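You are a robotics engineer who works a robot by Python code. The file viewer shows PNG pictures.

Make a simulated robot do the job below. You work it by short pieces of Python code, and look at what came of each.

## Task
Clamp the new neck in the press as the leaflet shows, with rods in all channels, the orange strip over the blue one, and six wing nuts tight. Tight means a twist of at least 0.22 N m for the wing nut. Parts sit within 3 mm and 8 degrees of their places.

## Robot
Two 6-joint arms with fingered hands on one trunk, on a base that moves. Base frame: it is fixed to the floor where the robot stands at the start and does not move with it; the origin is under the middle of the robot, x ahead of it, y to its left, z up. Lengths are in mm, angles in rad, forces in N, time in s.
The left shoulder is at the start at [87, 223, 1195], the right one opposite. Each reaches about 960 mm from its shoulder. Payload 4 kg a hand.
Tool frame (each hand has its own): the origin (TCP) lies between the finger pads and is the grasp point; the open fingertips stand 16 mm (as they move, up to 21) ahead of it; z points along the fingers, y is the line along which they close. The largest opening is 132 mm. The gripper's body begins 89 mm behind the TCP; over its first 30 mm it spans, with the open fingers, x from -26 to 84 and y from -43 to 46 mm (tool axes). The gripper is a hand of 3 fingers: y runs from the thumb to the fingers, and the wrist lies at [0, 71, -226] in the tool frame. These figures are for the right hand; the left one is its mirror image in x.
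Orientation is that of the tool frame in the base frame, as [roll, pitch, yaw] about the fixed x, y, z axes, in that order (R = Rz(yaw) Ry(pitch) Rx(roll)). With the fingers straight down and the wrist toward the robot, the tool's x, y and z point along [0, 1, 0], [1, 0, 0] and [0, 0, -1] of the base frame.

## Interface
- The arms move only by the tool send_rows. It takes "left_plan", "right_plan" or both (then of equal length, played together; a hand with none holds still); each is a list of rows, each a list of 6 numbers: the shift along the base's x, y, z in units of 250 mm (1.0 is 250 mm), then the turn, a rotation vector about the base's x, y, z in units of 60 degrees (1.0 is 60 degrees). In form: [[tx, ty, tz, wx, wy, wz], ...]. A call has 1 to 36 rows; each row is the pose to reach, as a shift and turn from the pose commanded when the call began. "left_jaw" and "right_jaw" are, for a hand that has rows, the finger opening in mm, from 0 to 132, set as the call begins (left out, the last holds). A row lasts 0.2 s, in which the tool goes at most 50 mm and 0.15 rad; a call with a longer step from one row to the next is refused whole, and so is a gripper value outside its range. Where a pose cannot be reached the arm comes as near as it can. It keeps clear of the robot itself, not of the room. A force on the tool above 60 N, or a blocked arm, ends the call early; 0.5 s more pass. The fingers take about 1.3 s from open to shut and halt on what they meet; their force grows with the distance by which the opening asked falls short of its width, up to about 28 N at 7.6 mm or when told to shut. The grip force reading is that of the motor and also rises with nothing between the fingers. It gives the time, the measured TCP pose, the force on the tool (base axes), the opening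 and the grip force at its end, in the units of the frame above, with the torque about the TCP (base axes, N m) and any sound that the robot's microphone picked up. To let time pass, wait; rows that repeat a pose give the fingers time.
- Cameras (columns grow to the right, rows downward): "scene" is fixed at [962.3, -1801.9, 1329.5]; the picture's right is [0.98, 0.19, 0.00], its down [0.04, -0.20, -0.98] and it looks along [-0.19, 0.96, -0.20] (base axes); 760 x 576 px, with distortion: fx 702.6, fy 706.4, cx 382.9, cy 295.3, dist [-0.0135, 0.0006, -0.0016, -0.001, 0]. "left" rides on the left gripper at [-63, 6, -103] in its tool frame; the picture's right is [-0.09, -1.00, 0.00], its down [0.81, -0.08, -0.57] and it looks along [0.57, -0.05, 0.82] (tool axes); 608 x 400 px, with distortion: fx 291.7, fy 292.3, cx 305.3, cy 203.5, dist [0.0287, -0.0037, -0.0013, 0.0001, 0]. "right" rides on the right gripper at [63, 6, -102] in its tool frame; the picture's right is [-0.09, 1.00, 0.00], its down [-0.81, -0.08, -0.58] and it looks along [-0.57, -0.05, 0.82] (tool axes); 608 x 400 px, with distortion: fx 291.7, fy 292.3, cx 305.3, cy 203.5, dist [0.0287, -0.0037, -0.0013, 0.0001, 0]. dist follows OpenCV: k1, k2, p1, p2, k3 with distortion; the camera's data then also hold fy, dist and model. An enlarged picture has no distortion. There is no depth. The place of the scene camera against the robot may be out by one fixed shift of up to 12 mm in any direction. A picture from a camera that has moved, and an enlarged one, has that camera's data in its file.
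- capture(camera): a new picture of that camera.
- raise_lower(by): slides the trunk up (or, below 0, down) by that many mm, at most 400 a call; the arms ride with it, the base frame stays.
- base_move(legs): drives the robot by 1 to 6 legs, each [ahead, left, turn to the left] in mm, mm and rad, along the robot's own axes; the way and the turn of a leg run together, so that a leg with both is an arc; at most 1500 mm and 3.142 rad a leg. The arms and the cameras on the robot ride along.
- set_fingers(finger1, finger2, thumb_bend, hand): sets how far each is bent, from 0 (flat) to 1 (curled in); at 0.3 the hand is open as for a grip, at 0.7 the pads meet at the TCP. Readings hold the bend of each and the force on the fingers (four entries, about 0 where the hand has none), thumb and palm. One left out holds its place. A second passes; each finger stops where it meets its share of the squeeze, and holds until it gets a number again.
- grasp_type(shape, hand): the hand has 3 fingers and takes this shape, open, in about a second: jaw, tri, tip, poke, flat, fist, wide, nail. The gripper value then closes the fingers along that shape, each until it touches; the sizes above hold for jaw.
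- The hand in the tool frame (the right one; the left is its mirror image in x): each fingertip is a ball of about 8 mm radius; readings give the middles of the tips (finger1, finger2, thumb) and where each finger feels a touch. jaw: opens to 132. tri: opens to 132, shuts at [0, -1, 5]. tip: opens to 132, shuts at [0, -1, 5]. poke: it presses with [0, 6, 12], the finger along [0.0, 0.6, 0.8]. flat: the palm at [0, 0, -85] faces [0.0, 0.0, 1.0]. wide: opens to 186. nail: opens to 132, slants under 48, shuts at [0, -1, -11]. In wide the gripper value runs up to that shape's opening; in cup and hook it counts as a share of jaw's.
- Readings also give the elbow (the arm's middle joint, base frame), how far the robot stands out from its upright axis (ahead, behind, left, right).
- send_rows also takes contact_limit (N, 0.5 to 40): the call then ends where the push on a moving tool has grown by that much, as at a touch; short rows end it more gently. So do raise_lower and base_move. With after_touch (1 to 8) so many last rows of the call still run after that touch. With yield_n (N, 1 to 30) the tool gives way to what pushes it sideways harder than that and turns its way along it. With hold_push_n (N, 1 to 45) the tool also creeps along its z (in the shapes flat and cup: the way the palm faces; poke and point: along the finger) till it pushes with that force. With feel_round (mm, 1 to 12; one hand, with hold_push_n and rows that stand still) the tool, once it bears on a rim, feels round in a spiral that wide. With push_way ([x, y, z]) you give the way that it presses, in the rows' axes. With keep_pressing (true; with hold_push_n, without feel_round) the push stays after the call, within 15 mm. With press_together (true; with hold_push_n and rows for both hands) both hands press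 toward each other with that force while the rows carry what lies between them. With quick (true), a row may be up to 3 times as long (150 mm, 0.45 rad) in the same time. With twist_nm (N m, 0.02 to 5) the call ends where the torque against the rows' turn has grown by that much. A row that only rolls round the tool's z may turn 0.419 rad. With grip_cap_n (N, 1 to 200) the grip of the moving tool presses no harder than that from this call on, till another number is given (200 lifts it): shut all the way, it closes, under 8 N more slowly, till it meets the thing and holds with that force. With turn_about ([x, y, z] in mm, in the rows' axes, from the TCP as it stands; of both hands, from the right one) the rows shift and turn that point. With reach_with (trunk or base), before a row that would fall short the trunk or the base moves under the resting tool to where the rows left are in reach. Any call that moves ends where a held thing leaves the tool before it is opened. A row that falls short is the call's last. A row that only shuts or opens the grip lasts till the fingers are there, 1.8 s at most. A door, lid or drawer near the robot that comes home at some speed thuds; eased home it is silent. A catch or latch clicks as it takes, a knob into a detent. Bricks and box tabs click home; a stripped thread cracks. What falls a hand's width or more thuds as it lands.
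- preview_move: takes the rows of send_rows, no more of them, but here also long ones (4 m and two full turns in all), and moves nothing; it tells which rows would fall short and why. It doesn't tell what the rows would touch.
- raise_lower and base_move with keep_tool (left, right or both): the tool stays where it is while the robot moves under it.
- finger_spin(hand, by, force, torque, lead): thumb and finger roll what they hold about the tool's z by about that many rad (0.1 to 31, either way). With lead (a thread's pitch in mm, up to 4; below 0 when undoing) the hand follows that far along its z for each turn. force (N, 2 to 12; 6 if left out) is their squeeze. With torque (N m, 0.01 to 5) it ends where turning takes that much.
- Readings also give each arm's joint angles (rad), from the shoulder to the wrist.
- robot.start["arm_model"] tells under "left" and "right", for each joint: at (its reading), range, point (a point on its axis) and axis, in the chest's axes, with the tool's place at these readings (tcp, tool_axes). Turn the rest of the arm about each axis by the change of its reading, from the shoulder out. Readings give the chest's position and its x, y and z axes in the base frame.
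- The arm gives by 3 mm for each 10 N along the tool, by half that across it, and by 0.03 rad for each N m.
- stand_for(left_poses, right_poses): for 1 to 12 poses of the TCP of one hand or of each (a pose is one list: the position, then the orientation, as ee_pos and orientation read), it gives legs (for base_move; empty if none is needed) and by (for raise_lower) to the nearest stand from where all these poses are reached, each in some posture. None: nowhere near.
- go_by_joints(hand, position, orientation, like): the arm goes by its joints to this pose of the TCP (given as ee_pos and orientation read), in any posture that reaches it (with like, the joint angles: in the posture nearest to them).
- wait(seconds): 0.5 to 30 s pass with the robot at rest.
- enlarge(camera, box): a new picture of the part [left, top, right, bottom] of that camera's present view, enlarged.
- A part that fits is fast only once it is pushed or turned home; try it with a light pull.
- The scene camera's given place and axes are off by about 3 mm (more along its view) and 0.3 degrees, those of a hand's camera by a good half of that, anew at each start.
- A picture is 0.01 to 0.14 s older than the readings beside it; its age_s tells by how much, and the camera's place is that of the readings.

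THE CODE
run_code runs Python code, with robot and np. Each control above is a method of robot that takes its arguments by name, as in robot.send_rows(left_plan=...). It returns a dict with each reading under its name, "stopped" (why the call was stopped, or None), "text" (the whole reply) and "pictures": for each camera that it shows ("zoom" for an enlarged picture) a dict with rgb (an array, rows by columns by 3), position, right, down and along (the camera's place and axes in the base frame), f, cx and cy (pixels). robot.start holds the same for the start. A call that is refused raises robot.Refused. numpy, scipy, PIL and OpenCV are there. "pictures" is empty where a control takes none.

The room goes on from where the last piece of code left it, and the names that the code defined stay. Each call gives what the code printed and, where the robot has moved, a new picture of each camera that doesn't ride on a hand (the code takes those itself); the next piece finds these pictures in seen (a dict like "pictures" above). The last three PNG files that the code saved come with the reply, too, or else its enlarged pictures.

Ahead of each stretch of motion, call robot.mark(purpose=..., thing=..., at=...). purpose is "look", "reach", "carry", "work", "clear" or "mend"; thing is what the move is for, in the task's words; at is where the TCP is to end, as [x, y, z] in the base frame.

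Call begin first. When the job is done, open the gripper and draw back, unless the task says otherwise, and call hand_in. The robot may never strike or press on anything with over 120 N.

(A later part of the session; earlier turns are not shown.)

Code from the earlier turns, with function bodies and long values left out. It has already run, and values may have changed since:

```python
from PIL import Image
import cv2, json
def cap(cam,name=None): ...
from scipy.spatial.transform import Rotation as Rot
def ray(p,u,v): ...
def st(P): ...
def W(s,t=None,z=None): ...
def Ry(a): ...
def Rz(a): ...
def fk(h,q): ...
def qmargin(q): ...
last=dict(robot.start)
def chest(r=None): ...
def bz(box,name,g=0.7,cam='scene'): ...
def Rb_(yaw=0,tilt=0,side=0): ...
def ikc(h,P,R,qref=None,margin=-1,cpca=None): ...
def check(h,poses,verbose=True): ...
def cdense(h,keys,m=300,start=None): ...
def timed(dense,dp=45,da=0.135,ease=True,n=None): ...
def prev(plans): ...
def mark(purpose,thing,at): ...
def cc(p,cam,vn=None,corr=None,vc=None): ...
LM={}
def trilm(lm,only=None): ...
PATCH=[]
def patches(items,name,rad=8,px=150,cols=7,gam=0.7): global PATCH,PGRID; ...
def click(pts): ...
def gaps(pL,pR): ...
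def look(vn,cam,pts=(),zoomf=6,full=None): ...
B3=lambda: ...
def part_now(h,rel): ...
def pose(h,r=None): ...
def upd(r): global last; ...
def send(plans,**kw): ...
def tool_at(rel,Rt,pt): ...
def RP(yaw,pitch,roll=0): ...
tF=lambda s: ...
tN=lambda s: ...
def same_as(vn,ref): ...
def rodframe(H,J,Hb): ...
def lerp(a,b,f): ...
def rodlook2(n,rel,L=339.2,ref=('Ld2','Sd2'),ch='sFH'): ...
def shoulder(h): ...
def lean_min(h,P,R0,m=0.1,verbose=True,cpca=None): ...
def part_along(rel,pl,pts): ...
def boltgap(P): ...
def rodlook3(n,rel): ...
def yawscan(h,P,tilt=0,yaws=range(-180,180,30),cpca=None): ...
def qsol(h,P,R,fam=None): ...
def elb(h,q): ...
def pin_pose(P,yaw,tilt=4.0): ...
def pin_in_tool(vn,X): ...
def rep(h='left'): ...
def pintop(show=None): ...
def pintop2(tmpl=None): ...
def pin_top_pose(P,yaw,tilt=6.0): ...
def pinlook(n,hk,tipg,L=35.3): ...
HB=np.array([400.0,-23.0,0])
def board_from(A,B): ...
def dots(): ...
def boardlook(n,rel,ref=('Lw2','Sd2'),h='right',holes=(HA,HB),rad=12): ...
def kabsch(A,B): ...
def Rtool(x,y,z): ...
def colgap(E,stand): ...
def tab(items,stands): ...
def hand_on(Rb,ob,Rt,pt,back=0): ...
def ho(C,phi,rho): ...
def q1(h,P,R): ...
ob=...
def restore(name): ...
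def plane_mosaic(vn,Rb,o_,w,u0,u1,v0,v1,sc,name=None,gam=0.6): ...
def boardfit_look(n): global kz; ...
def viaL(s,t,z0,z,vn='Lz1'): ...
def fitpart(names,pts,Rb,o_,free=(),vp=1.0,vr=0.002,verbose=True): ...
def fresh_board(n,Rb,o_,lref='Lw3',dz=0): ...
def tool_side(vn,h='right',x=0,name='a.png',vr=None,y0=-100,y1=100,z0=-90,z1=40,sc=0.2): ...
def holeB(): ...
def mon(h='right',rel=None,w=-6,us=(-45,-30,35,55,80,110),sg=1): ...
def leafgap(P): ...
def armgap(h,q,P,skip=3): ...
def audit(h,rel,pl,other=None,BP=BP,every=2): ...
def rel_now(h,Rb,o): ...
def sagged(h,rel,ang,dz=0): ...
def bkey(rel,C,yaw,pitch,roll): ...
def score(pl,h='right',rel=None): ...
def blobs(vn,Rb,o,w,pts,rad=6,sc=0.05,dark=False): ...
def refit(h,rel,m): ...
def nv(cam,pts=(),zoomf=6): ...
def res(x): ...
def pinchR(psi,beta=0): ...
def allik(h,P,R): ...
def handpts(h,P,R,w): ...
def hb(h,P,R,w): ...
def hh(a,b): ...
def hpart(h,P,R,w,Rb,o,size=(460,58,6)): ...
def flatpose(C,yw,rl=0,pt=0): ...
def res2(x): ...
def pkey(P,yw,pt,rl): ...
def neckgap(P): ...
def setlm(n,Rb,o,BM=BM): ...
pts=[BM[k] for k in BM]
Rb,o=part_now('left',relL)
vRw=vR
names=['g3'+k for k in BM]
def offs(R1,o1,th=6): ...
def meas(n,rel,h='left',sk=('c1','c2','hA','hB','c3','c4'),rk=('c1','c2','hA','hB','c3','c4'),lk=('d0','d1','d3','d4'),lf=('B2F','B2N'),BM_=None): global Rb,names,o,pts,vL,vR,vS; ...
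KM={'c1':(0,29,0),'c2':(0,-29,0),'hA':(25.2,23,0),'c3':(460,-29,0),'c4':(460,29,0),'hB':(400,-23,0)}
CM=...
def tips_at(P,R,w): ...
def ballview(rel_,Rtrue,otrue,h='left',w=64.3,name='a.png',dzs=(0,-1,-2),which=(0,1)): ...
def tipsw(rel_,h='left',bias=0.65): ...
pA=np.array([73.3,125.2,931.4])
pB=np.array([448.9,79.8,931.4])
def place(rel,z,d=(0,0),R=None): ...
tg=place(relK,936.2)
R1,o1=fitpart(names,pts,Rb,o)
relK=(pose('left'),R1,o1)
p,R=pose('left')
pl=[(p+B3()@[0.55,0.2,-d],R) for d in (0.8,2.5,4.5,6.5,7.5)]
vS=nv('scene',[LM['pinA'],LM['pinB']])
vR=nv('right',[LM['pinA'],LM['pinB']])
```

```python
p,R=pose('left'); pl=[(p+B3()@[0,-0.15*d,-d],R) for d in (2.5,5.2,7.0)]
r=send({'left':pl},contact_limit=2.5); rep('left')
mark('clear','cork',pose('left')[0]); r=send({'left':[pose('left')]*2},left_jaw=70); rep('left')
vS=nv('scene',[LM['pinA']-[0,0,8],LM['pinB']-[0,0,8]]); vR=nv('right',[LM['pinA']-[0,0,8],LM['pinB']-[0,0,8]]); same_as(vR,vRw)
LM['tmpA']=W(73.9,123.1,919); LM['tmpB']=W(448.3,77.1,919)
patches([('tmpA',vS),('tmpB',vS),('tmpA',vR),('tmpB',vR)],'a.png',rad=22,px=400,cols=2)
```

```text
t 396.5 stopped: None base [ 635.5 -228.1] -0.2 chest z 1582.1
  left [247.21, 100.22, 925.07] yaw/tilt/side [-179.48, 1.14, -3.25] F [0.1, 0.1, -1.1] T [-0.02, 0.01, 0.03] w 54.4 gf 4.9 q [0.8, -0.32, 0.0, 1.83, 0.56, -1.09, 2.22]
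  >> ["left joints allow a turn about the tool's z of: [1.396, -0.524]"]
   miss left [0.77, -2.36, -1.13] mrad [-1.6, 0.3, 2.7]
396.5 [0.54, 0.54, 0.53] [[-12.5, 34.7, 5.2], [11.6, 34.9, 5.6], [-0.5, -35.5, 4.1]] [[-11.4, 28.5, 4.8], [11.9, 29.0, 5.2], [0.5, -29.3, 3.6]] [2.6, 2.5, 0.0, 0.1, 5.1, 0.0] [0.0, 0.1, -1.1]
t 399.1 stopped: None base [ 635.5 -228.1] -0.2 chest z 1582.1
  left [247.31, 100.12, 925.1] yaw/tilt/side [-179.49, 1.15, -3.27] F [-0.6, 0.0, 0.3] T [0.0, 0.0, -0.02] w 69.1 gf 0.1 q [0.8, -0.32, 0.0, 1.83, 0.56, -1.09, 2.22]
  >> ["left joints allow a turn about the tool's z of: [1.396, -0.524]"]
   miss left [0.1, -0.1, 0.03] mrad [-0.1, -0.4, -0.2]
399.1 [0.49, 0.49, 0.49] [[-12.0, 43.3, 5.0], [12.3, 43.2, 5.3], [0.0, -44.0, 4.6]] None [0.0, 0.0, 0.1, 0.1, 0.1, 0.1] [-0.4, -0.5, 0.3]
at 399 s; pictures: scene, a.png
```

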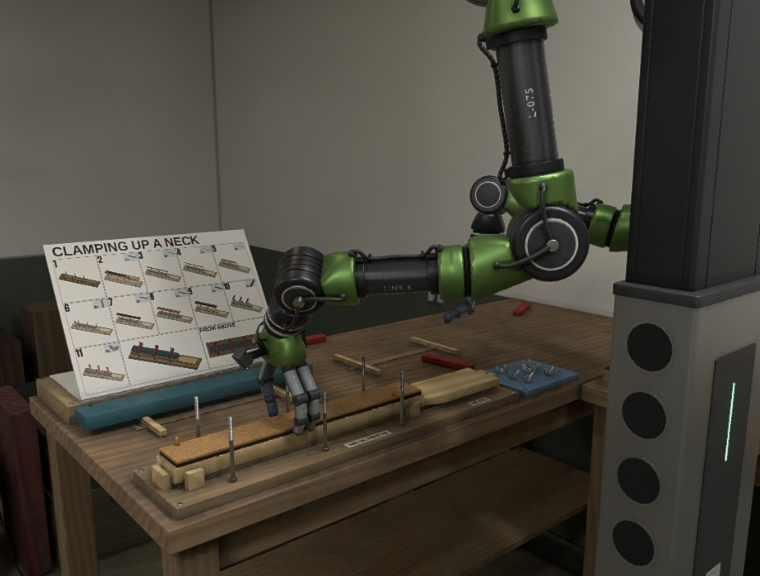

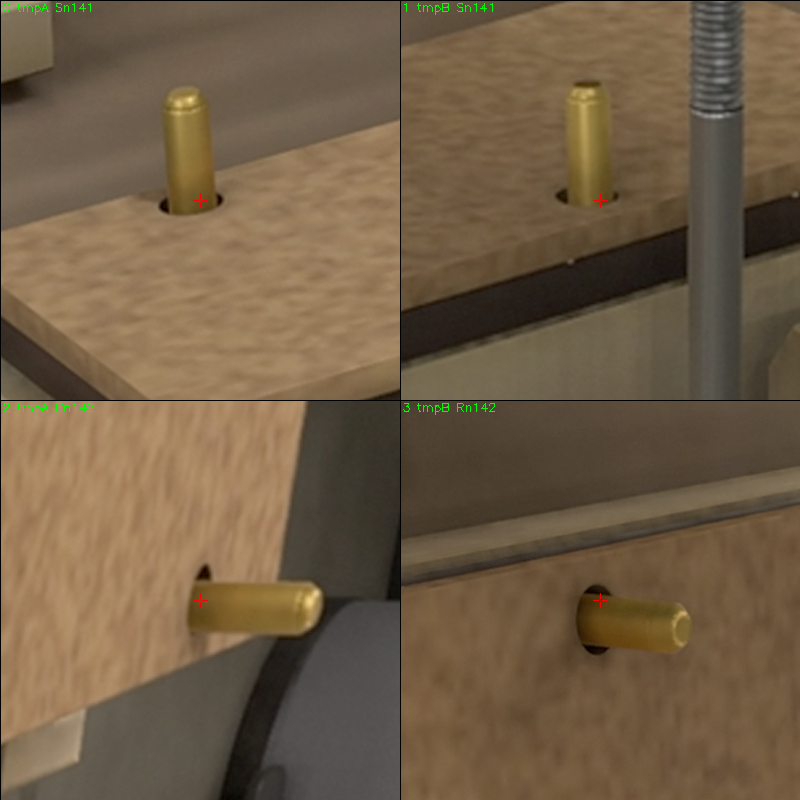

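```python
for k,(u,v),vn in (('pA9',(184,93),vS),('pB9',(587,84),vS),('pA9',(314,607),vR),('pB9',(682,628),vR),('hA9',(191,204),vS),('hB9',(587,196),vS),('hA9',(200,600),vR),('hB9',(595,620),vR)):
    px,cols=PGRID; i=int(v//px)*cols+int(u//px); lm_,vn_,p0,M=PATCH[i]; uv=M@np.array([u%px,v%px,1]); ob(k,vn_,p0,uv[0],uv[1])
for k in ('pA9','pB9','hA9','hB9'): print(k,st(trilm(k,only=(vS,vR))).round(2))
cp,ca=chest()
for lean in (0,12,20,28,35):
    Rl=Rb_(180,0,-lean); out=[]
    for off in (14,18,22,26,30):
        Pb=W(278.5-off,100.5,942.7-11); P=Pb-4.5*Rl[:,2]; out.append(min(hb('left',P+[0,0,d],Rl,w_) for d in (0,10,20,30) for w_ in (53,64)))
    qs=[ikc('left',X,Rl) for X in (P,P+[0,0,95],W(228,403,890),W(228,395,960),W(240,250,1025))]
    print(lean,out,[round(qmargin(q),2) for q in qs],'col',round(colgap(st(ca@fk('left',qs[1])[2]+cp),(635.5,-228))),'caul',hpart('left',P,Rl,64,np.eye(3),np.array([48.5,100.5,942.7]),(460,58,24)))
```

```text
pA9 [ 73.3 123.9 931.2]
pB9 [449.   79.8 931.3]
hA9 [ 72.9 123.2 918.7]
hB9 [448.6  79.2 918.6]
0 [np.float64(-11.5), np.float64(-8.0), np.float64(-4.0), np.float64(0.0), np.float64(4.0)] [np.float64(0.69), np.float64(0.41), np.float64(0.51), np.float64(0.37), np.float64(0.38)] col 7 caul 2.0
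12 [np.float64(-7.6), np.float64(-3.7), np.float64(0.3), np.float64(4.3), np.float64(8.3)] [np.float64(0.76), np.float64(0.49), np.float64(0.51), np.float64(0.46), np.float64(0.4)] col 44 caul 2.0
Traceback (most recent call last):
  File "code325", line 10, in <module>
    print(lean,out,[round(qmargin(q),2) for q in qs],'col',round(colgap(st(ca@fk('left',qs[1])[2]+cp),(635.5,-228))),'caul',hpart('left',P,Rl,64,np.eye(3),np.array([48.5,100.5,942.7]),(460,58,24)))
                          ~~~~~~~^^^
  File "code12", line 35, in qmargin
    def qmargin(q): return min(min(q[i]-LIM[i,0],LIM[i,1]-q[i]) for i in IDX)
                           ~~~^^^^^^^^^^^^^^^^^^^^^^^^^^^^^^^^^^^^^^^^^^^^^^^
  File "code12", line 35, in <genexpr>
    def qmargin(q): return min(min(q[i]-LIM[i,0],LIM[i,1]-q[i]) for i in IDX)
                                   ~^^^
TypeError: 'NoneType' object is not subscriptable
at 399 s; pictures: none, as the robot has not moved
```

```python
zR=cc(bz((255,265,355,345),'b.png',cam='right'),'right',vR); zS=cc(bz((250,330,330,391),'a.png'),'scene',vS); zS2=cc(bz((30,365,130,441),'c.png'),'scene',vS)
```

```text
at 399 s; pictures: b.png, a.png, c.png
```

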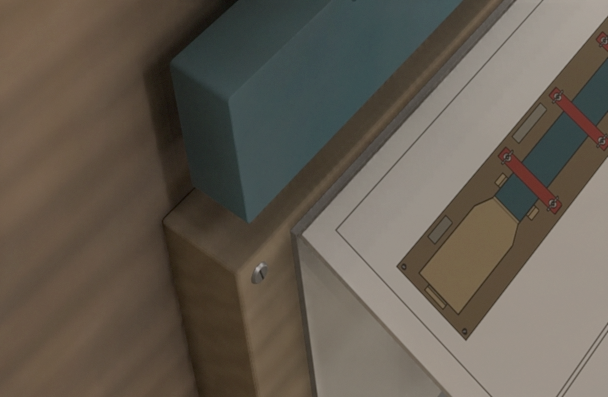

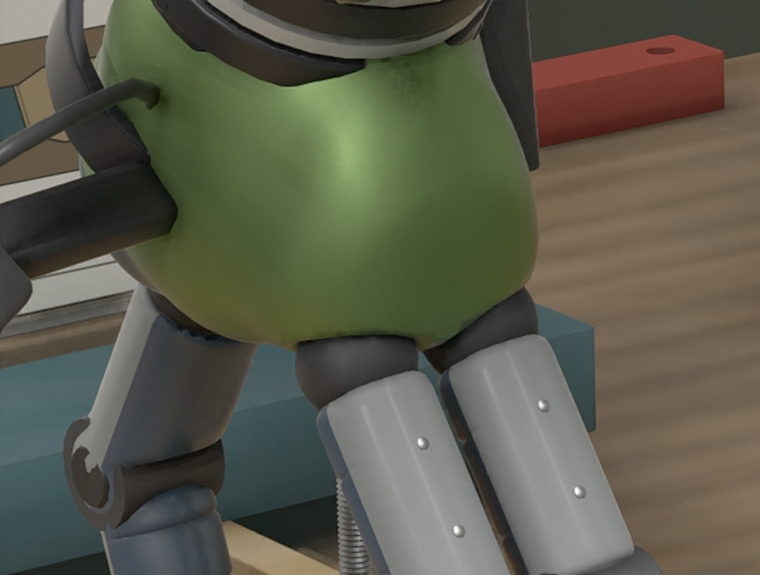

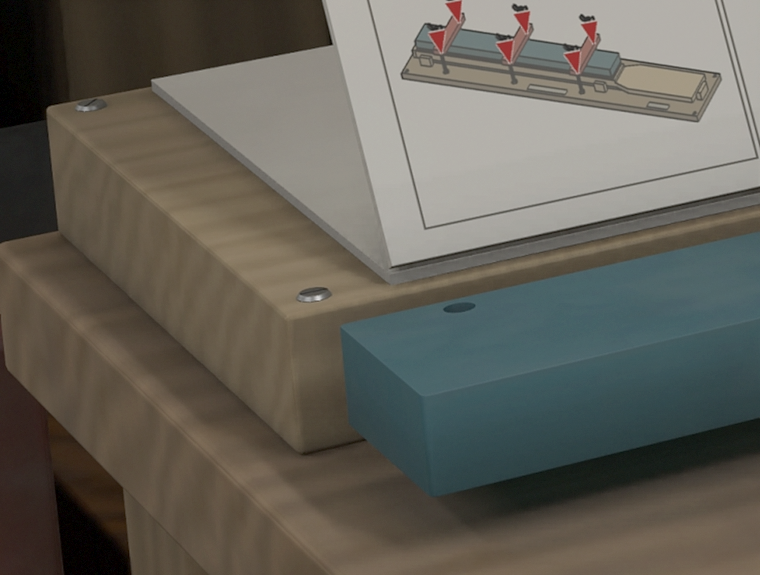

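```python
def hit(p,u,v,z=None,t=None,s=None):
    o_,d=ray(p,u,v); o_=st(o_); d=B3().T@d; i,val=(2,z) if z is not None else ((1,t) if t is not None else (0,s)); return (o_+d*(val-o_[i])/d[i]).round(1)
a=hit(zS2,303,452,z=860); b=hit(zR,163,220,z=860); print(a,b)
print(hit(zS2,290,320,t=a[1]),hit(zR,238,275,t=b[1]))
for z in (897,899): print(z,hit(zS2,390,283,z=z),hit(zR,291,232,z=z))
print('caul',hit(zS2,340,324,z=897.7),hit(zR,249,224,z=897.7),hit(zR,229,98,z=897.7))
```

```text
[ 20.6 456.8 860. ] [489.7 457.7 860. ]
[ 20.5 456.8 892.5] [489.9 457.7 894. ]
897 [ 42.5 454.3 897. ] [467.3 458.4 897. ]
899 [ 40.8 448.6 899. ] [469.2 454.6 899. ]
caul [ 24.4 432.  897.7] [485.2 433.8 897.7] [485.2 375.7 897.7]
at 399 s; pictures: none, as the robot has not moved
```

```python
for z in (893,894,896,898): print(z,hit(zS2,390,283,z=z),hit(zR,291,232,z=z),'| face',hit(zS2,392,266,z=z+3),hit(zR,303,235,z=z+3))
print('upper side edge',hit(zS2,323,0,s=38),hit(zR,450,396,s=466))
def leafgap(P,t0=464,z0=897):
    n=np.array([-1,0.55])/np.hypot(1,0.55); d=(P[:,1]-t0)*n[0]+(P[:,2]-z0)*n[1]
    ds=np.maximum(np.maximum(P[:,0]-468,30-P[:,0]),0); dz=np.maximum(P[:,2]-1165,0); return np.sqrt(np.maximum(d,0)**2+ds**2+dz**2).min()
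def hleaf(h,P,R,w):
    X,r_=handpts(h,P,R,w); blk=np.linalg.norm(np.maximum(np.abs(X-[255,557,876.5])-[235,100,16.5],0),axis=1)-r_
    return round(min(leafgap(X[k:k+1])-r_[k] for k in range(len(X))),1),round(blk.min(),1)
for tl in (0,-2,-4):
  for dz in (7,10):
    Rl=Rb_(180.15,tl,-6); P=W(227,403.2,897.7-dz)-4.5*Rl[:,2]; q=ikc('left',P,Rl); print(tl,dz,hleaf('left',P,Rl,65),q.round(2),tips_at(P,Rl,65)[:,2].round(1))
```

```text
893 [ 45.8 465.7 893. ] [463.6 465.9 893. ] | face [ 47.4 468.8 896. ] [461.1 467.7 896. ]
894 [ 44.9 462.9 894. ] [464.5 464.  894. ] | face [ 46.6 465.9 897. ] [462.1 465.8 897. ]
896 [ 43.3 457.2 896. ] [466.4 460.2 896. ] | face [ 44.9 460.1 899. ] [464. 462. 899.]
898 [ 41.6 451.5 898. ] [468.2 456.5 898. ] | face [ 43.2 454.3 901. ] [465.9 458.2 901. ]
upper side edge [ 38.  470.7 963. ] [466.  492.3 958.6]
0 7 (np.float64(-0.4), np.float64(1.3)) [ 0.4  0.5  0.   0.7  0.6 -0.7  2.4] [889.  891.6 891.2]
0 10 (np.float64(-1.8), np.float64(-0.5)) [ 0.4  0.5  0.   0.7  0.6 -0.7  2.4] [886.  888.6 888.2]
-2 7 (np.float64(1.2), np.float64(2.2)) [ 0.4  0.5  0.   0.8  0.6 -0.7  2.4] [887.6 890.1 892.6]
-2 10 (np.float64(-0.3), np.float64(0.7)) [ 0.4  0.5  0.   0.7  0.6 -0.7  2.4] [884.6 887.1 889.6]
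-4 7 (np.float64(2.8), np.float64(3.0)) [ 0.4  0.5  0.   0.8  0.7 -0.7  2.3] [886.2 888.7 894.1]
-4 10 (np.float64(1.3), np.float64(2.0)) [ 0.4  0.5  0.   0.8  0.7 -0.6  2.3] [883.2 885.7 891.1]
at 399 s; pictures: none, as the robot has not moved
```

```python
vR=nv('right'); same_as(vR,vRw); tool_side(vR,'left',0,'b.png',y0=-100,y1=100,z0=-90,z1=30,sc=0.18)
im=np.array(Image.open('b.png')); w=69.1; ch=np.array([[w/2+8,5],[w*0.42+25,-15],[w*0.27+40,-45],[33,-92]])
for k,(a,b) in enumerate(zip(ch[:-1],ch[1:])):
    for f_ in np.linspace(0,1,5):
        c=a+f_*(b-a); cv2.circle(im,(int((-(c[0]+(3 if k>0 else 0))+100)/0.18),int((c[1]+90)/0.18)),int((9 if k==0 else 11.5)/0.18),(255,0,0),1)
Image.fromarray(im).save('b.png')
```

```text
at 399 s; pictures: b.png
```

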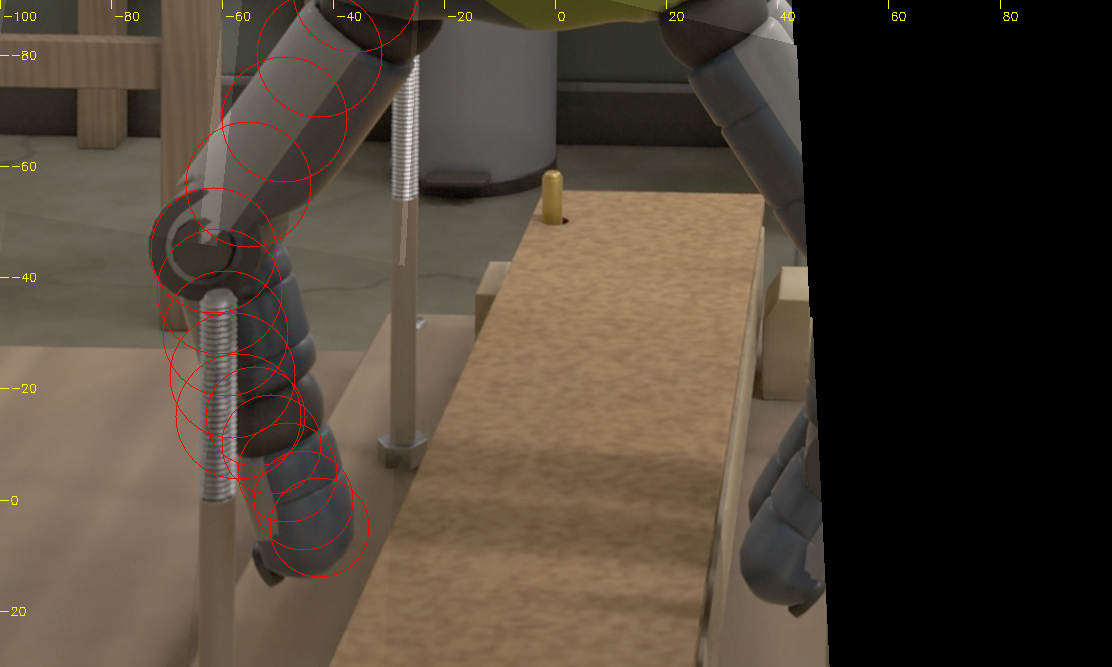

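```python
Rc=Rz(np.deg2rad(0.3)); oc=np.array([24.3,402.8,897.7])
Rg=Rb_(180.3,-1.5,-6); Pg=W(Rc@[203,-0.5,-9]+oc)-4.5*Rg[:,2]; print(st(Pg).round(1),tips_at(Pg,Rg,65).round(1))
p,R=pose('left'); keys=[(W(245,100.5,965),R),(W(244,112,1006),Rb_(180,-1,-3)),(W(240,200,1016),Rb_(180,-3,-4)),(W(231,340,975),Rb_(180,-3,-6)),(Pg+B3()@[0,-4,45],Rg),(Pg+[0,0,24],Rg)]
pl=timed(cdense('left',keys),dp=36); check('left',pl); print([hb('left',a,b,70) for a,b in pl]); print([hleaf('left',a,b,70)[0] for a,b in pl[-5:]],[hpart('left',a,b,70,Rc,oc,(460,58,24)) for a,b in pl[-5:]])
if prev({'left':pl}):
    mark('reach','caul',Pg); r=send({'left':pl})
    rel_=(pose('left'),Rc,oc); mL=mon('left',rel_,w=0,us=(-55,-45,-35,-25,60,100,170,190)); cap('left','c.png')
    vL=nv('left',[W(Rc@[u,v,0]+oc) for u in range(140,461,40) for v in (-29,29)]+[W(Rc@HB+oc)]); plane_mosaic(vL,Rc,oc,0,120,480,-45,65,0.3,'a.png')
```

```text
[226.8 403.2 893.2] [[215.6 362.9 886. ]
 [239.5 362.9 888.5]
 [227.  444.8 890.3]]
  left: 13 rows, min margin 0.44 at 8, max dq 0.20, elbow z>= 1206, end q [0.43, 0.44, 0.0, 0.88, 0.53, -0.74, 2.47]
[np.float64(7.1), np.float64(13.1), np.float64(36.5), np.float64(44.4), np.float64(33.4), np.float64(42.6), np.float64(62.9), np.float64(85.1), np.float64(112.7), np.float64(142.5), np.float64(170.6), np.float64(180.8), np.float64(181.9)]
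[np.float64(107.6), np.float64(72.0), np.float64(35.9), np.float64(15.6), np.float64(9.4)] [70.3, 55.8, 37.8, 16.4, 8.0]
every row is in reach
t 402.3 stopped: None base [ 635.5 -228.1] -0.2 chest z 1580.3
  left [225.59, 404.56, 919.96] yaw/tilt/side [-179.68, -1.65, -6.06] F [-0.8, 0.2, 0.0] T [0.01, -0.01, -0.01] w 69.2 gf 0.0 q [0.43, 0.44, 0.0, 0.9, 0.52, -0.75, 2.48]
  >> ["left joints allow a turn about the tool's z of: [0.873, -0.175]"]
   miss left [-1.24, 1.32, 2.79] mrad [2.7, -1.0, 0.4]
   (station, farther by, centre): [(-55, -0.51, 0.65), (-45, -0.51, 0.6), (-35, -0.61, 0.53), (-25, -0.61, 0.47), (60, -0.4, -0.07), (100, -0.3, -0.3), (170, -0.2, -0.78), (190, -0.2, -0.93)]
at 402 s; pictures: scene, c.png, a.png
```

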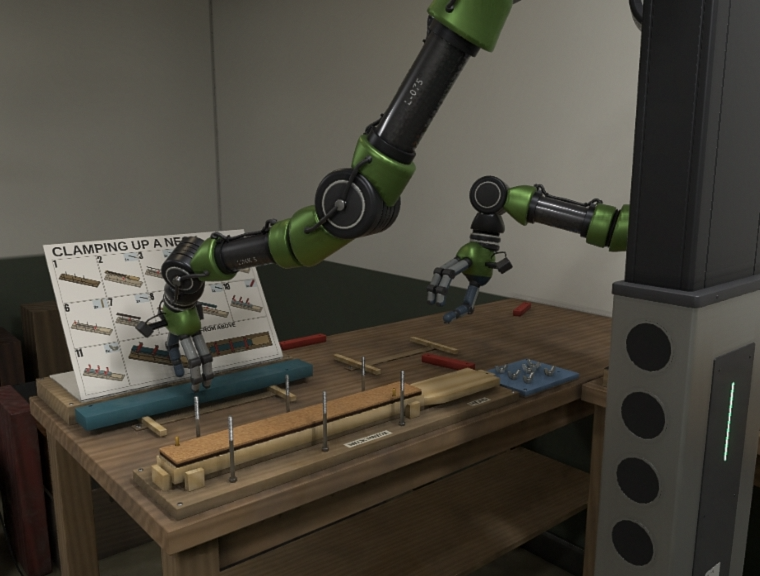

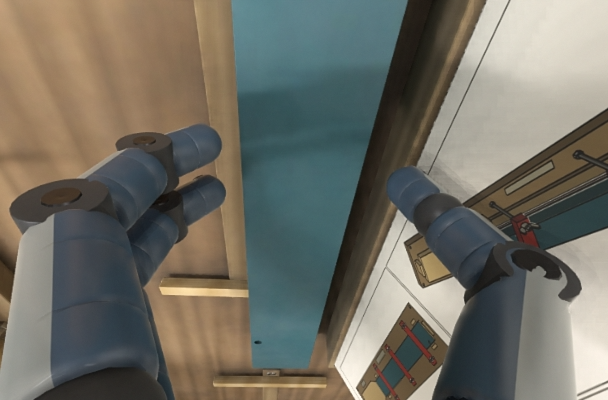

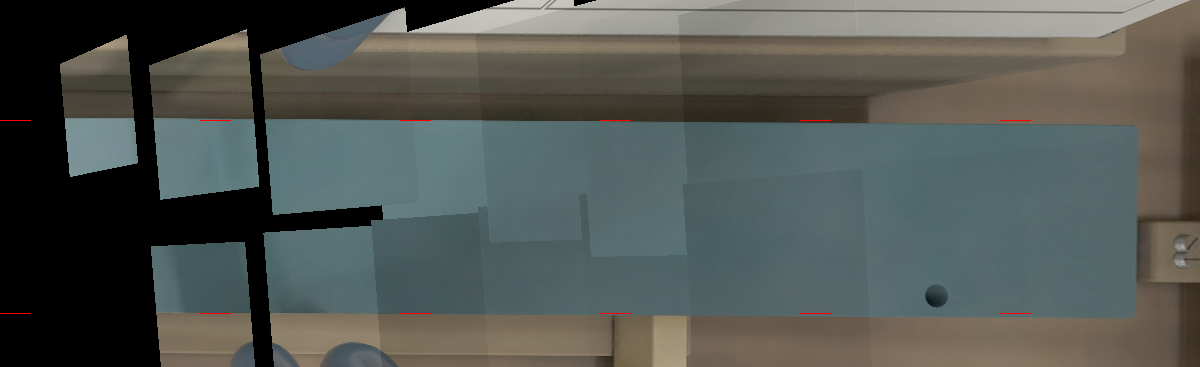

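```python
rel_=refit('left',rel_,mL); RcL,ocL=rel_[1],rel_[2]+rel_[1]@[0.7,0,0]
yc=np.rad2deg(Rot.from_matrix(RcL).as_euler('ZYX')[0]); Rg=Rb_(180+yc,-1.5,-6); Pg=W(RcL@[203,-0.9,-8.3]+ocL)-4.5*Rg[:,2]; print(st(Pg).round(1),tips_at(Pg,Rg,63.5).round(1))
pl=[(Pg+[0,0,d],Rg) for d in (22,17,12,7,3,0.8,0)]
r=send({'left':pl},left_jaw=64,contact_limit=4); rep('left')
rel_=(pose('left'),RcL,ocL); mL=mon('left',rel_,w=0,us=(-55,-45,-35,-25,60,100,170,190)); rel_=refit('left',rel_,mL); tipsw(rel_); cap('left','c.png');
```

```text
pitch 0.09 depth -0.49 yaw -0.37 side 0.31
[227.5 403.1 894.4] [[216.  363.6 887.2]
 [239.9 363.5 889.7]
 [228.  444.  891.5]]
t 404.1 stopped: None base [ 635.5 -228.1] -0.2 chest z 1580.3
  left [226.86, 402.15, 891.0] yaw/tilt/side [179.85, -1.63, -6.08] F [-0.6, -1.0, 0.6] T [0.04, 0.0, -0.03] w 63.4 gf 0.1 q [0.43, 0.48, 0.0, 0.74, 0.6, -0.66, 2.38]
  >> ["left joints allow a turn about the tool's z of: [0.524, -0.349]"]
   miss left [-0.65, -1.0, -3.36] mrad [2.2, -1.5, -1.5]
404.1 [0.51, 0.51, 0.51] [[-12.4, 40.3, 4.3], [12.0, 39.5, 4.8], [-0.1, -41.0, 3.8]] [None, None, [-0.2, -52.6, -2.9]] [0.1, 0.0, 0.1, 0.0, 1.5, 0.0] [0.4, -1.1, 0.6]
   (station, farther by, centre): [(-55, 1.47, -0.85), (-45, 1.47, -0.85), (-35, 1.39, -0.82), (-25, 1.39, -0.82), (60, 1.31, -0.75), (100, 1.31, -0.75), (170, 1.23, -0.68), (190, 1.16, -0.65)]
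   pitch -0.06 depth 1.39 yaw 0.04 side -0.81
   pads in the part (bias removed) [[190.38, -38.0, -13.65], [214.25, -38.12, -11.1], [202.39, 36.88, -9.35]]
at 404 s; pictures: scene, c.png
```

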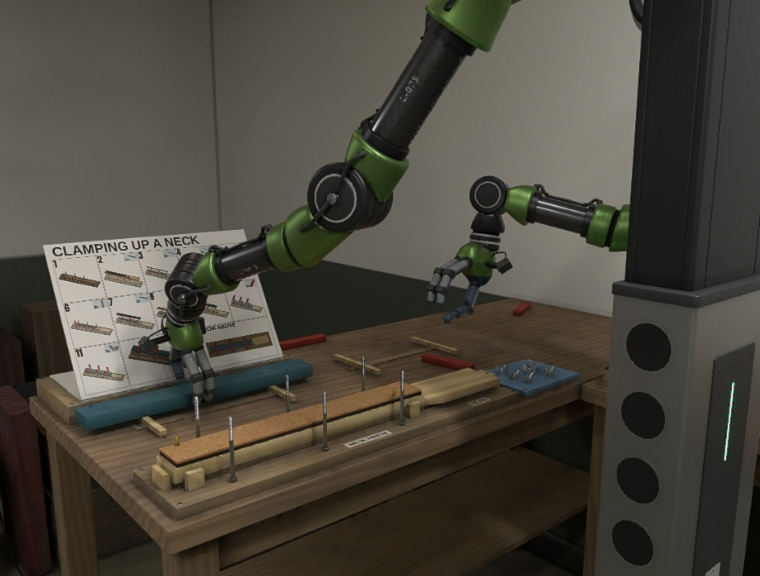

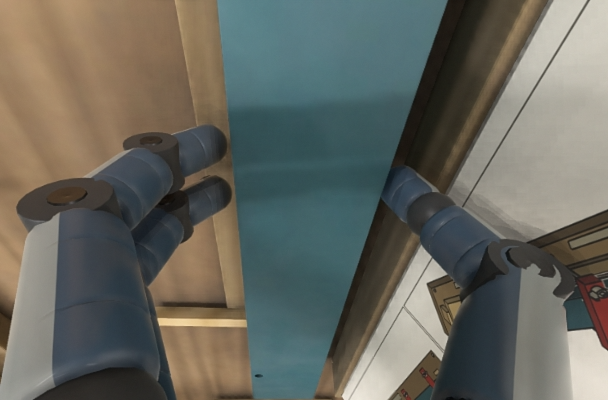

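```python
r=send({'left':[pose('left')]},left_jaw=0,grip_cap_n=200); rep('left')
rel_=(pose('left'),rel_[1],rel_[2]); mL=mon('left',rel_,w=0,us=(-55,-45,-35,-25,60,100,170,190)); relC=refit('left',rel_,mL); tipsw(relC)
p,R=pose('left'); ax=B3()@[0,-1.,0]
mark('carry','caul',W(251,100,960))
pl=[(p+B3()@[0,-0.25*d,d],Rot.from_rotvec(np.deg2rad(a_)*ax).as_matrix()@R) for d,a_ in ((2,0.5),(5,1.5),(9,3),(13,4.2),(16,5),(17,5))]
print((B3().T@pl[-1][1][:,2]).round(2))
r=send({'left':pl+[pl[-1]]*2}); rep('left'); mL=mon('left',relC,w=0,us=(-55,-45,-35,-25,20,40,60,100)); bz((60,340,330,470),'a.png');
```

```text
t 406.0 stopped: None base [ 635.5 -228. ] -0.2 chest z 1581.3
  left [228.13, 403.45, 890.32] yaw/tilt/side [179.97, -1.51, -6.04] F [-0.4, -0.0, -0.6] T [-0.08, 0.0, 0.06] w 53.0 gf 28.2 q [0.43, 0.48, 0.0, 0.74, 0.6, -0.66, 2.38]
  >> ["left joints allow a turn about the tool's z of: [0.524, -0.349]"]
   miss left [1.27, 1.31, -0.68] mrad [-2.0, 0.8, 2.2]
406.0 [0.54, 0.54, 0.53] [[-11.8, 35.0, 4.7], [11.7, 34.0, 5.2], [-0.2, -34.0, 3.8]] [[-12.2, 29.0, 4.5], [10.8, 28.9, 4.9], [-0.4, -28.6, 3.2]] [13.4, 13.4, 0.0, 0.1, 27.6, 0.1] [-0.2, -0.3, -0.6]
   (station, farther by, centre): [(-55, -1.06, 0.02), (-45, -1.06, 0.07), (-35, -1.06, 0.12), (-25, -0.99, 0.2), (60, -0.99, 0.6), (100, -0.91, 0.82), (170, -0.38, 1.0), (190, -0.84, 1.25)]
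   pitch 0.1 depth -0.99 yaw 0.27 side 0.3
   pads in the part (bias removed) [[191.58, -36.97, -15.26], [215.44, -37.15, -12.68], [203.76, 37.89, -11.09]]
[ 0.2  0.  -1. ]
t 407.6 stopped: None base [ 635.5 -228.1] -0.2 chest z 1581.3
  left [227.53, 399.94, 908.06] yaw/tilt/side [-179.8, -1.24, -11.01] F [0.5, -0.3, -4.7] T [0.01, 0.12, -0.01] w 52.4 gf 27.8 q [0.46, 0.47, 0.0, 0.81, 0.65, -0.77, 2.4]
  >> ["left joints allow a turn about the tool's z of: [0.698, -0.349]"]
   miss left [-0.6, 0.74, 0.75] mrad [-4.7, 0.6, 1.7]
407.6 [0.54, 0.54, 0.53] [[-11.8, 35.0, 4.7], [11.8, 33.5, 6.3], [-0.2, -34.0, 3.8]] [[-11.6, 30.1, 5.4], [11.5, 29.6, 6.6], [-0.1, -29.2, 3.2]] [13.7, 12.9, 0.0, 0.0, 26.5, 0.0] [0.6, 0.2, -4.7]
   (station, farther by, centre): [(-55, -6.13, -0.7), (-45, -5.47, -0.75), (-35, -4.8, -0.85), (-25, -1.93, -0.13), (20, 2.1, -0.25), (40, 0.61, -1.37), (60, 5.9, -0.4), (100, 9.12, -0.25)]
at 408 s; pictures: scene, a.png
```

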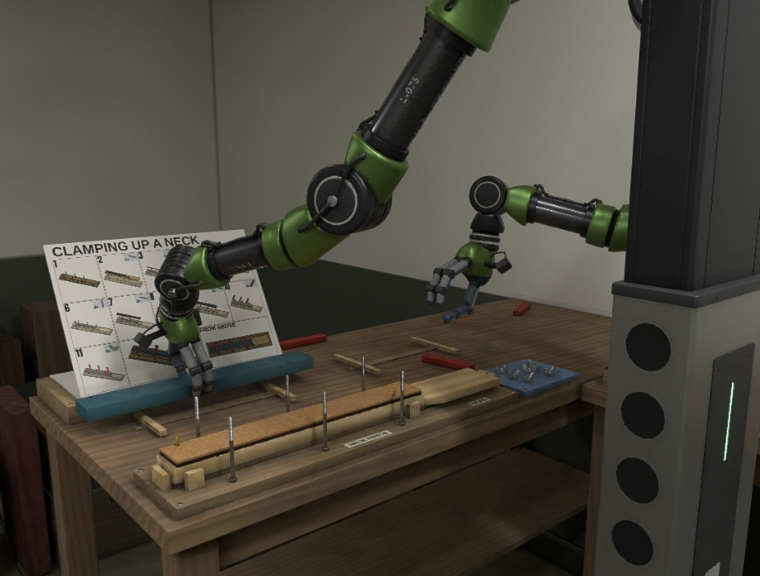

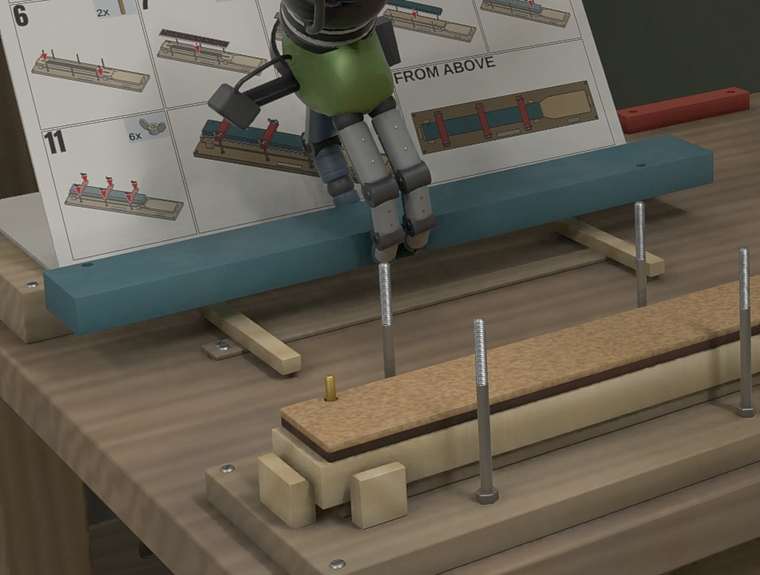

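```python
relC=sagged('left',relC,0); Rb,o=part_now('left',relC); 
relC=refit('left',relC,[(-55,-5,0),(0,0.4,0),(100,9.5,0)])
for it in range(2):
    mL=mon('left',relC,w=0,us=(-55,-45,-35,-25,60,100,170,190)); relC=refit('left',relC,mL)
r=upd(robot.wait(seconds=0.8)); rep('left'); mL=mon('left',relC,w=0,us=(-55,-45,-35,-25,60,100,170,190)); relC=refit('left',relC,mL); tipsw(relC)
Rb,o=part_now('left',relC); print(o.round(1),np.rad2deg(Rot.from_matrix(Rb).as_euler('ZYX')).round(2))
```

```text
pitch 5.34 depth 0.23 yaw 0.0 side 0.0
   (station, farther by, centre): [(-55, -1.1, -1.13), (-45, -1.37, -1.12), (-35, -1.57, -1.1), (-25, 0.28, -0.33), (60, -3.73, -1.02), (100, -1.1, 0.37), (170, -1.77, 0.72), (190, -1.97, 0.85)]
   pitch -0.14 depth -1.45 yaw 0.49 side -0.7
   (station, farther by, centre): [(-55, 0.21, -0.05), (-45, -0.07, -0.15), (-35, 1.76, 0.5), (-25, 1.68, 0.47), (60, 0.97, 0.17), (100, 0.55, 0.02), (170, 0.35, -0.35), (190, 0.14, -0.43)]
   pitch -0.14 depth 0.81 yaw -0.13 side 0.12
408.4 [0.54, 0.54, 0.53] [[-11.8, 35.0, 4.7], [11.8, 33.5, 6.3], [-0.2, -34.0, 3.8]] [[-11.8, 29.9, 4.2], [11.5, 29.9, 6.5], [0.0, -28.3, 3.0]] [13.7, 13.0, 0.0, 0.0, 26.5, 0.0] [-0.3, 0.8, -5.5]
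   (station, farther by, centre): [(-55, -0.76, -0.2), (-45, -0.89, -0.25), (-35, 0.84, 0.37), (-25, 0.7, 0.38), (60, -2.76, -0.9), (100, 0.21, 0.2), (170, 0.28, -0.03), (190, 0.14, -0.08)]
   pitch 0.27 depth -0.54 yaw 0.05 side -0.14
   pads in the part (bias removed) [[192.7, -36.18, -17.22], [216.22, -36.53, -12.43], [204.99, 38.59, -11.94]]
[ 23.8 396.8 918.4] [ 0.7  0.5 -0.3]
at 408 s; pictures: scene, 2905_zoom.png, 2906_zoom.png, 2907_zoom.png
```

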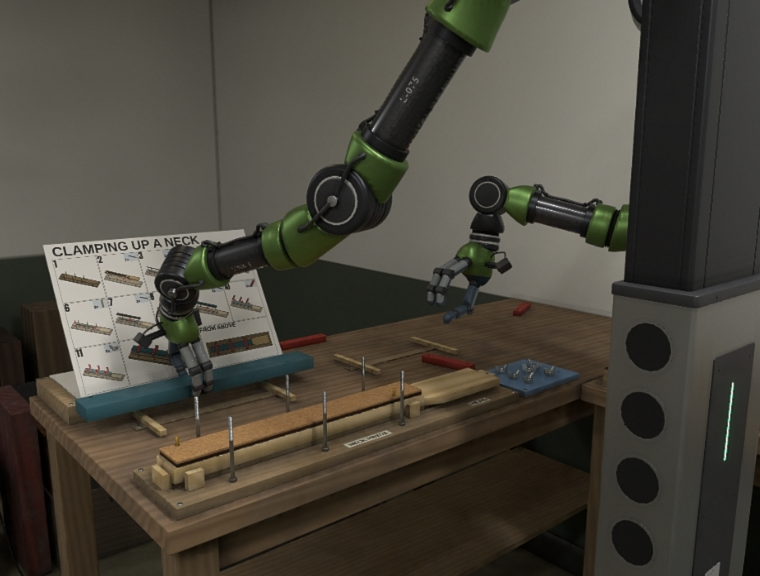

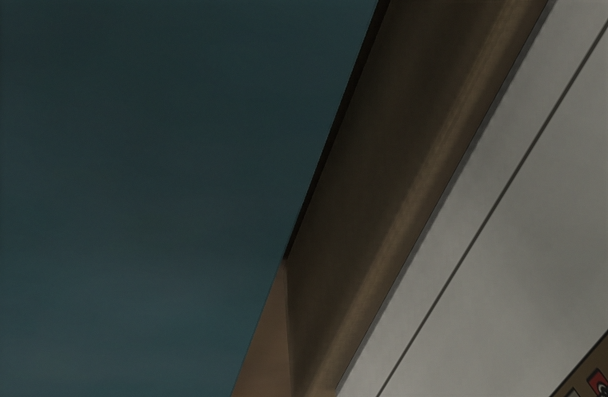

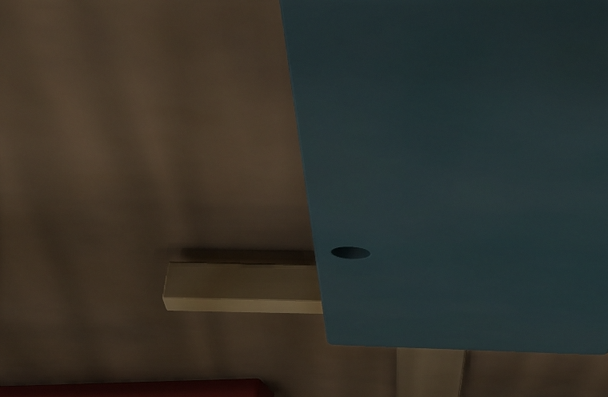

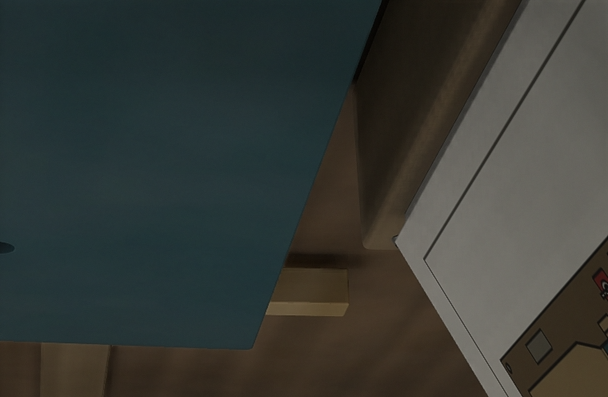

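```python
pA=np.array([73.3,123.9,931.3]); pB=np.array([449.0,79.8,931.3]); LM['pinA']=W(pA); LM['pinB']=W(pB)
yw,oP=board_from(np.r_[pA[:2],0],np.r_[pB[:2],0]); RP0=Rz(np.deg2rad(yw)); print(yw,oP)
keys=[place(relC,950,(-20,262)),place(relC,1010,(-10,150)),place(relC,1024,(-4,55)),place(relC,1012,(-3,5)),place(relC,990,(-2.5,0)),place(relC,967,(-2,0))]
pl=timed(cdense('left',keys),dp=24); check('left',pl); BC=[[u,v,w] for u in range(0,461,5) for v in (-29,-15,0,15,29) for w in (0,-12,-24)]
A_=part_along(relC,pl,BC); print([round(boltgap(a)) for a in A_]); print([float(hb('left',a,b,53)) for a,b in pl]); g=gaps(pl,[])
Xr,rr=handpts('right',*pose('right'),31); print(round(min((np.linalg.norm(a[:,None]-Xr[None],axis=2)-rr).min() for a in A_)))
if g>12 and prev({'left':pl}):
    r=send({'left':pl}); rep('left'); mL=mon('left',relC,w=0,us=(-55,-45,-35,-25,60,100,170,190)); relC=refit('left',relC,mL)
    meas('u8',relC,sk=('c1','c2','c2b','hA','hB','c3'),rk=('c1','hA','hB','c3','c3b','c4'),lk=('hB','c3','c4'),BM_=CM); offs(Rb,o,24)
```

```text
0.30224604557375634 [ 48.6 100.7   0. ]
  left: 17 rows, min margin 0.44 at 5, max dq 0.16, elbow z>= 1205, end q [0.9, -0.29, 0.0, 1.88, 0.7, -1.28, 2.21]
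[205, 188, 169, 149, 129, 108, 87, 65, 44, 28, 25, 26, 23, 19, 17, 17, 17]
[174.3, 157.1, 139.5, 122.9, 105.9, 88.3, 72.1, 57.7, 42.4, 32.0, 30.7, 39.5, 35.0, 28.9, 14.3, 8.2, 6.6]
  arm gap 207 at 14
72
every row is in reach
t 412.9 stopped: None base [ 635.5 -228.1] -0.2 chest z 1581.8
  left [252.64, 99.97, 959.92] yaw/tilt/side [179.71, -1.62, -11.64] F [0.2, 0.3, -3.3] T [-0.02, 0.05, -0.03] w 52.9 gf 27.4 q [0.9, -0.3, 0.0, 1.88, 0.7, -1.29, 2.22]
  >> ["left joints allow a turn about the tool's z of: [1.047, -0.524]"]
   miss left [2.27, -2.34, 1.31] mrad [1.6, -2.4, -0.8]
412.9 [0.54, 0.54, 0.53] [[-10.9, 34.1, 5.3], [12.3, 33.8, 4.8], [-0.2, -34.0, 3.8]] [[-12.5, 29.0, 4.9], [11.3, 28.9, 4.9], [0.2, -28.7, 2.6]] [14.3, 14.1, 0.0, 0.0, 28.2, 0.1] [-0.1, 0.3, -3.3]
   (station, farther by, centre): [(-55, -2.27, 1.27), (-45, -0.88, 0.9), (-35, -0.34, 0.85), (-25, 0.21, 0.8), (60, 0.83, 1.77), (100, 7.61, 0.15), (170, 0.97, 1.22), (190, 6.63, -0.65)]
   pitch 1.8 depth 0.23 yaw -0.32 side 0.91
   hole - pin top: A [ 0.1 -0.3 18. ] B [-1.  -2.6  7.1]
at 413 s; pictures: scene, a.png
```

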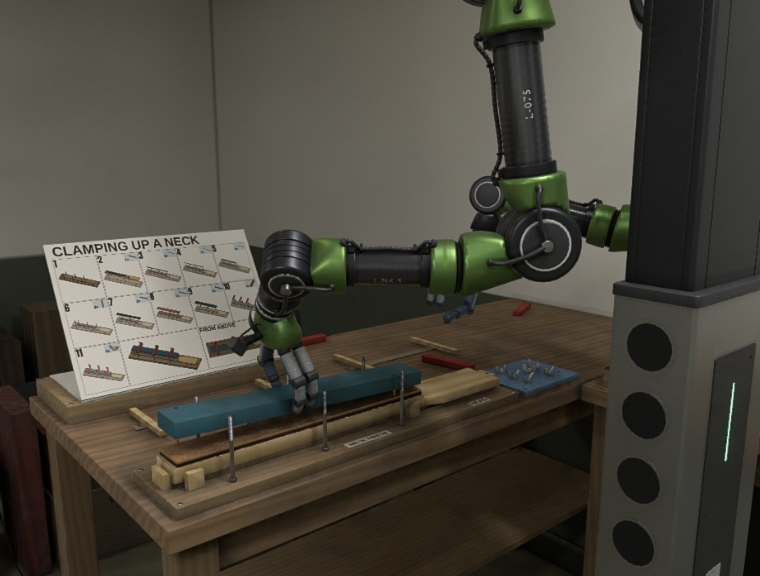

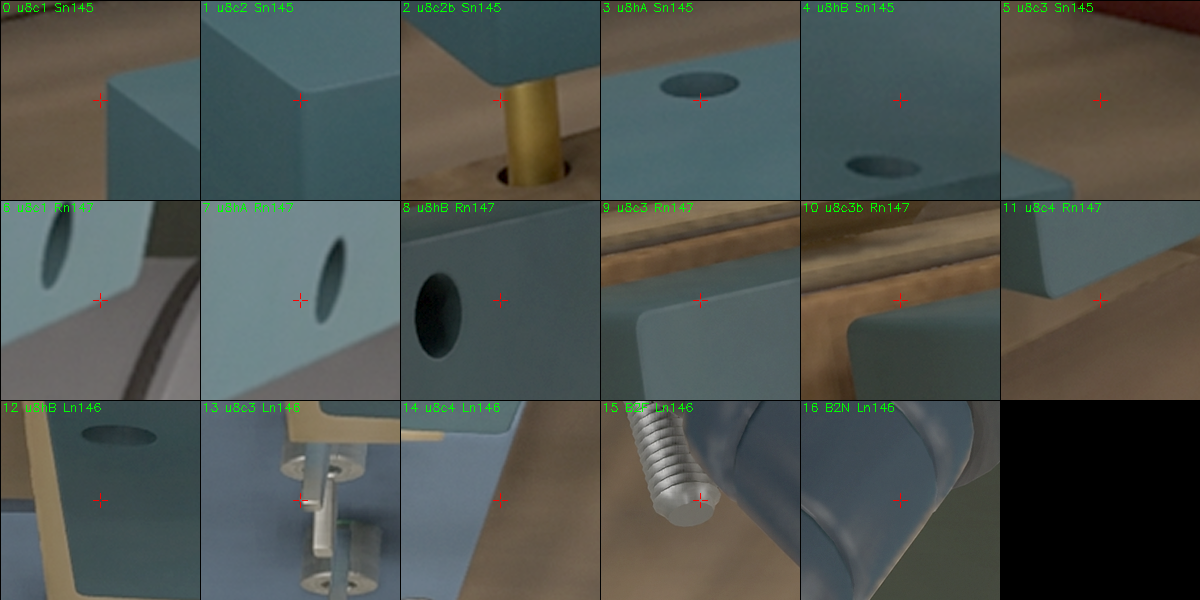

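```python
click([(105,79),(303,93),(497,88),(700,84),(883,167),(1076,187),(138,286),(331,280),(438,315),(635,317),(846,322),(1052,300)])
R1,o1=fitpart(names,pts,Rb,o); print(o1.round(2),np.rad2deg(Rot.from_matrix(R1).as_euler('ZYX')).round(2)); offs(R1,o1,24)
for k,pn in (('hA',pA),('hB',pB)): print(k,(st(trilm('u8'+k))-pn).round(2))
LM['tmpA']=LM['pinA']; LM['tmpB']=LM['pinB']; look(vS,'scene',[LM['pinA'],LM['pinB'],LM['B2N']-[0,0,15]]); LM['tmpX']=LM['B2N']-[0,0,15]
patches([('tmpA',vS),('tmpB',vS)],'a.png',rad=22,px=450,cols=2)
print(np.array([R1.T@(st(pose('left')[0]+pose('left')[1]@v)-o1) for v in last['left_fingertips']]).round(1)); cap('left','c.png');
```

```text
res [-1.6, -0.8, 0.1, -1.4, 0.8, -0.6, -0.1, 1.1, 0.3, -0.2, -0.6, 1.2, 2.0, 0.4, 1.5, 0.3, 1.2, 1.0, -1.2, 0.4, 1.2, 2.2, 0.2, -0.7] {}
[ 48.6  99.1 976. ] [0.3 2.9 1.5]
   hole - pin top: A [-0.8 -1.  20.1] B [-2.  -0.8 -0.1]
hA [ 0.2 -1.9 44.1]
hB [-0.7 -1.1 24.2]
[[195.  -34.5 -13.7]
 [217.4 -34.4  -7.4]
 [205.6  33.5  -9.4]]
at 413 s; pictures: a.png, c.png
```

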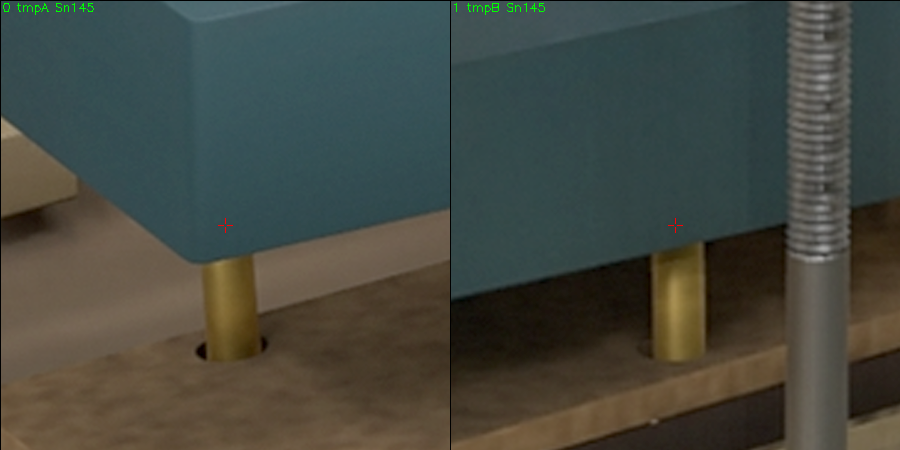

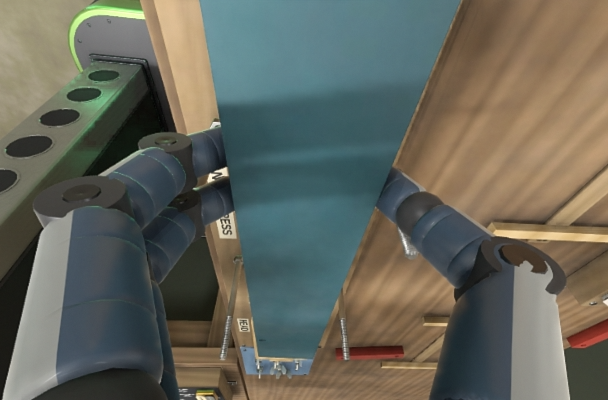

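```python
relC=(pose('left'),R1,o1)
Rx_=RP0@Ry(-np.deg2rad(0.5)); tg=tool_at(relC,Rx_,np.array([oP[0],oP[1],957.8])+RP0@[205,0,-24]-Rx_@[205,0,-24]); print(st(tg[0]).round(1),hb('left',*tg,53),hb('left',tg[0]-[0,0,14],tg[1],64))
p0=pose('left'); pl=[(lerp(p0,tg,f_)[0],lerp(p0,tg,min(1,f_*1.25))[1]) for f_ in (0.2,0.45,0.7,0.9,1.0)]
r=send({'left':pl+[tg]}); rep('left')
meas('u9',relC,sk=('c1','c2','c2b','hA','hB','c3'),rk=('c1','hA','hB','c3','c3b','c4'),lk=(),lf=(),BM_=CM); offs(Rb,o,24)
```

```text
[252.9 101.3 952. ] 5.0 4.1
t 414.2 stopped: None base [ 635.5 -228. ] -0.2 chest z 1581.8
  left [251.82, 101.98, 951.66] yaw/tilt/side [179.49, -0.31, -14.71] F [0.0, 0.4, -4.0] T [0.0, 0.13, -0.01] w 52.2 gf 28.2 q [0.91, -0.26, 0.0, 1.82, 0.71, -1.32, 2.23]
  >> ["left joints allow a turn about the tool's z of: [1.047, -0.524]"]
   miss left [-1.12, 0.63, -0.39] mrad [3.1, 5.9, -5.0]
414.2 [0.54, 0.54, 0.54] [[-10.9, 34.1, 5.3], [12.3, 33.8, 4.8], [0.7, -34.6, 4.3]] [[-12.0, 28.6, 5.0], [11.1, 29.1, 4.6], [0.2, -28.7, 3.7]] [13.8, 12.6, 0.0, 0.1, 26.5, 0.1] [-0.3, 0.3, -4.0]
   hole - pin top: A [-0.8  1.6  1.7] B [-1.7 -0.3  2.6]
at 414 s; pictures: scene, a.png
```

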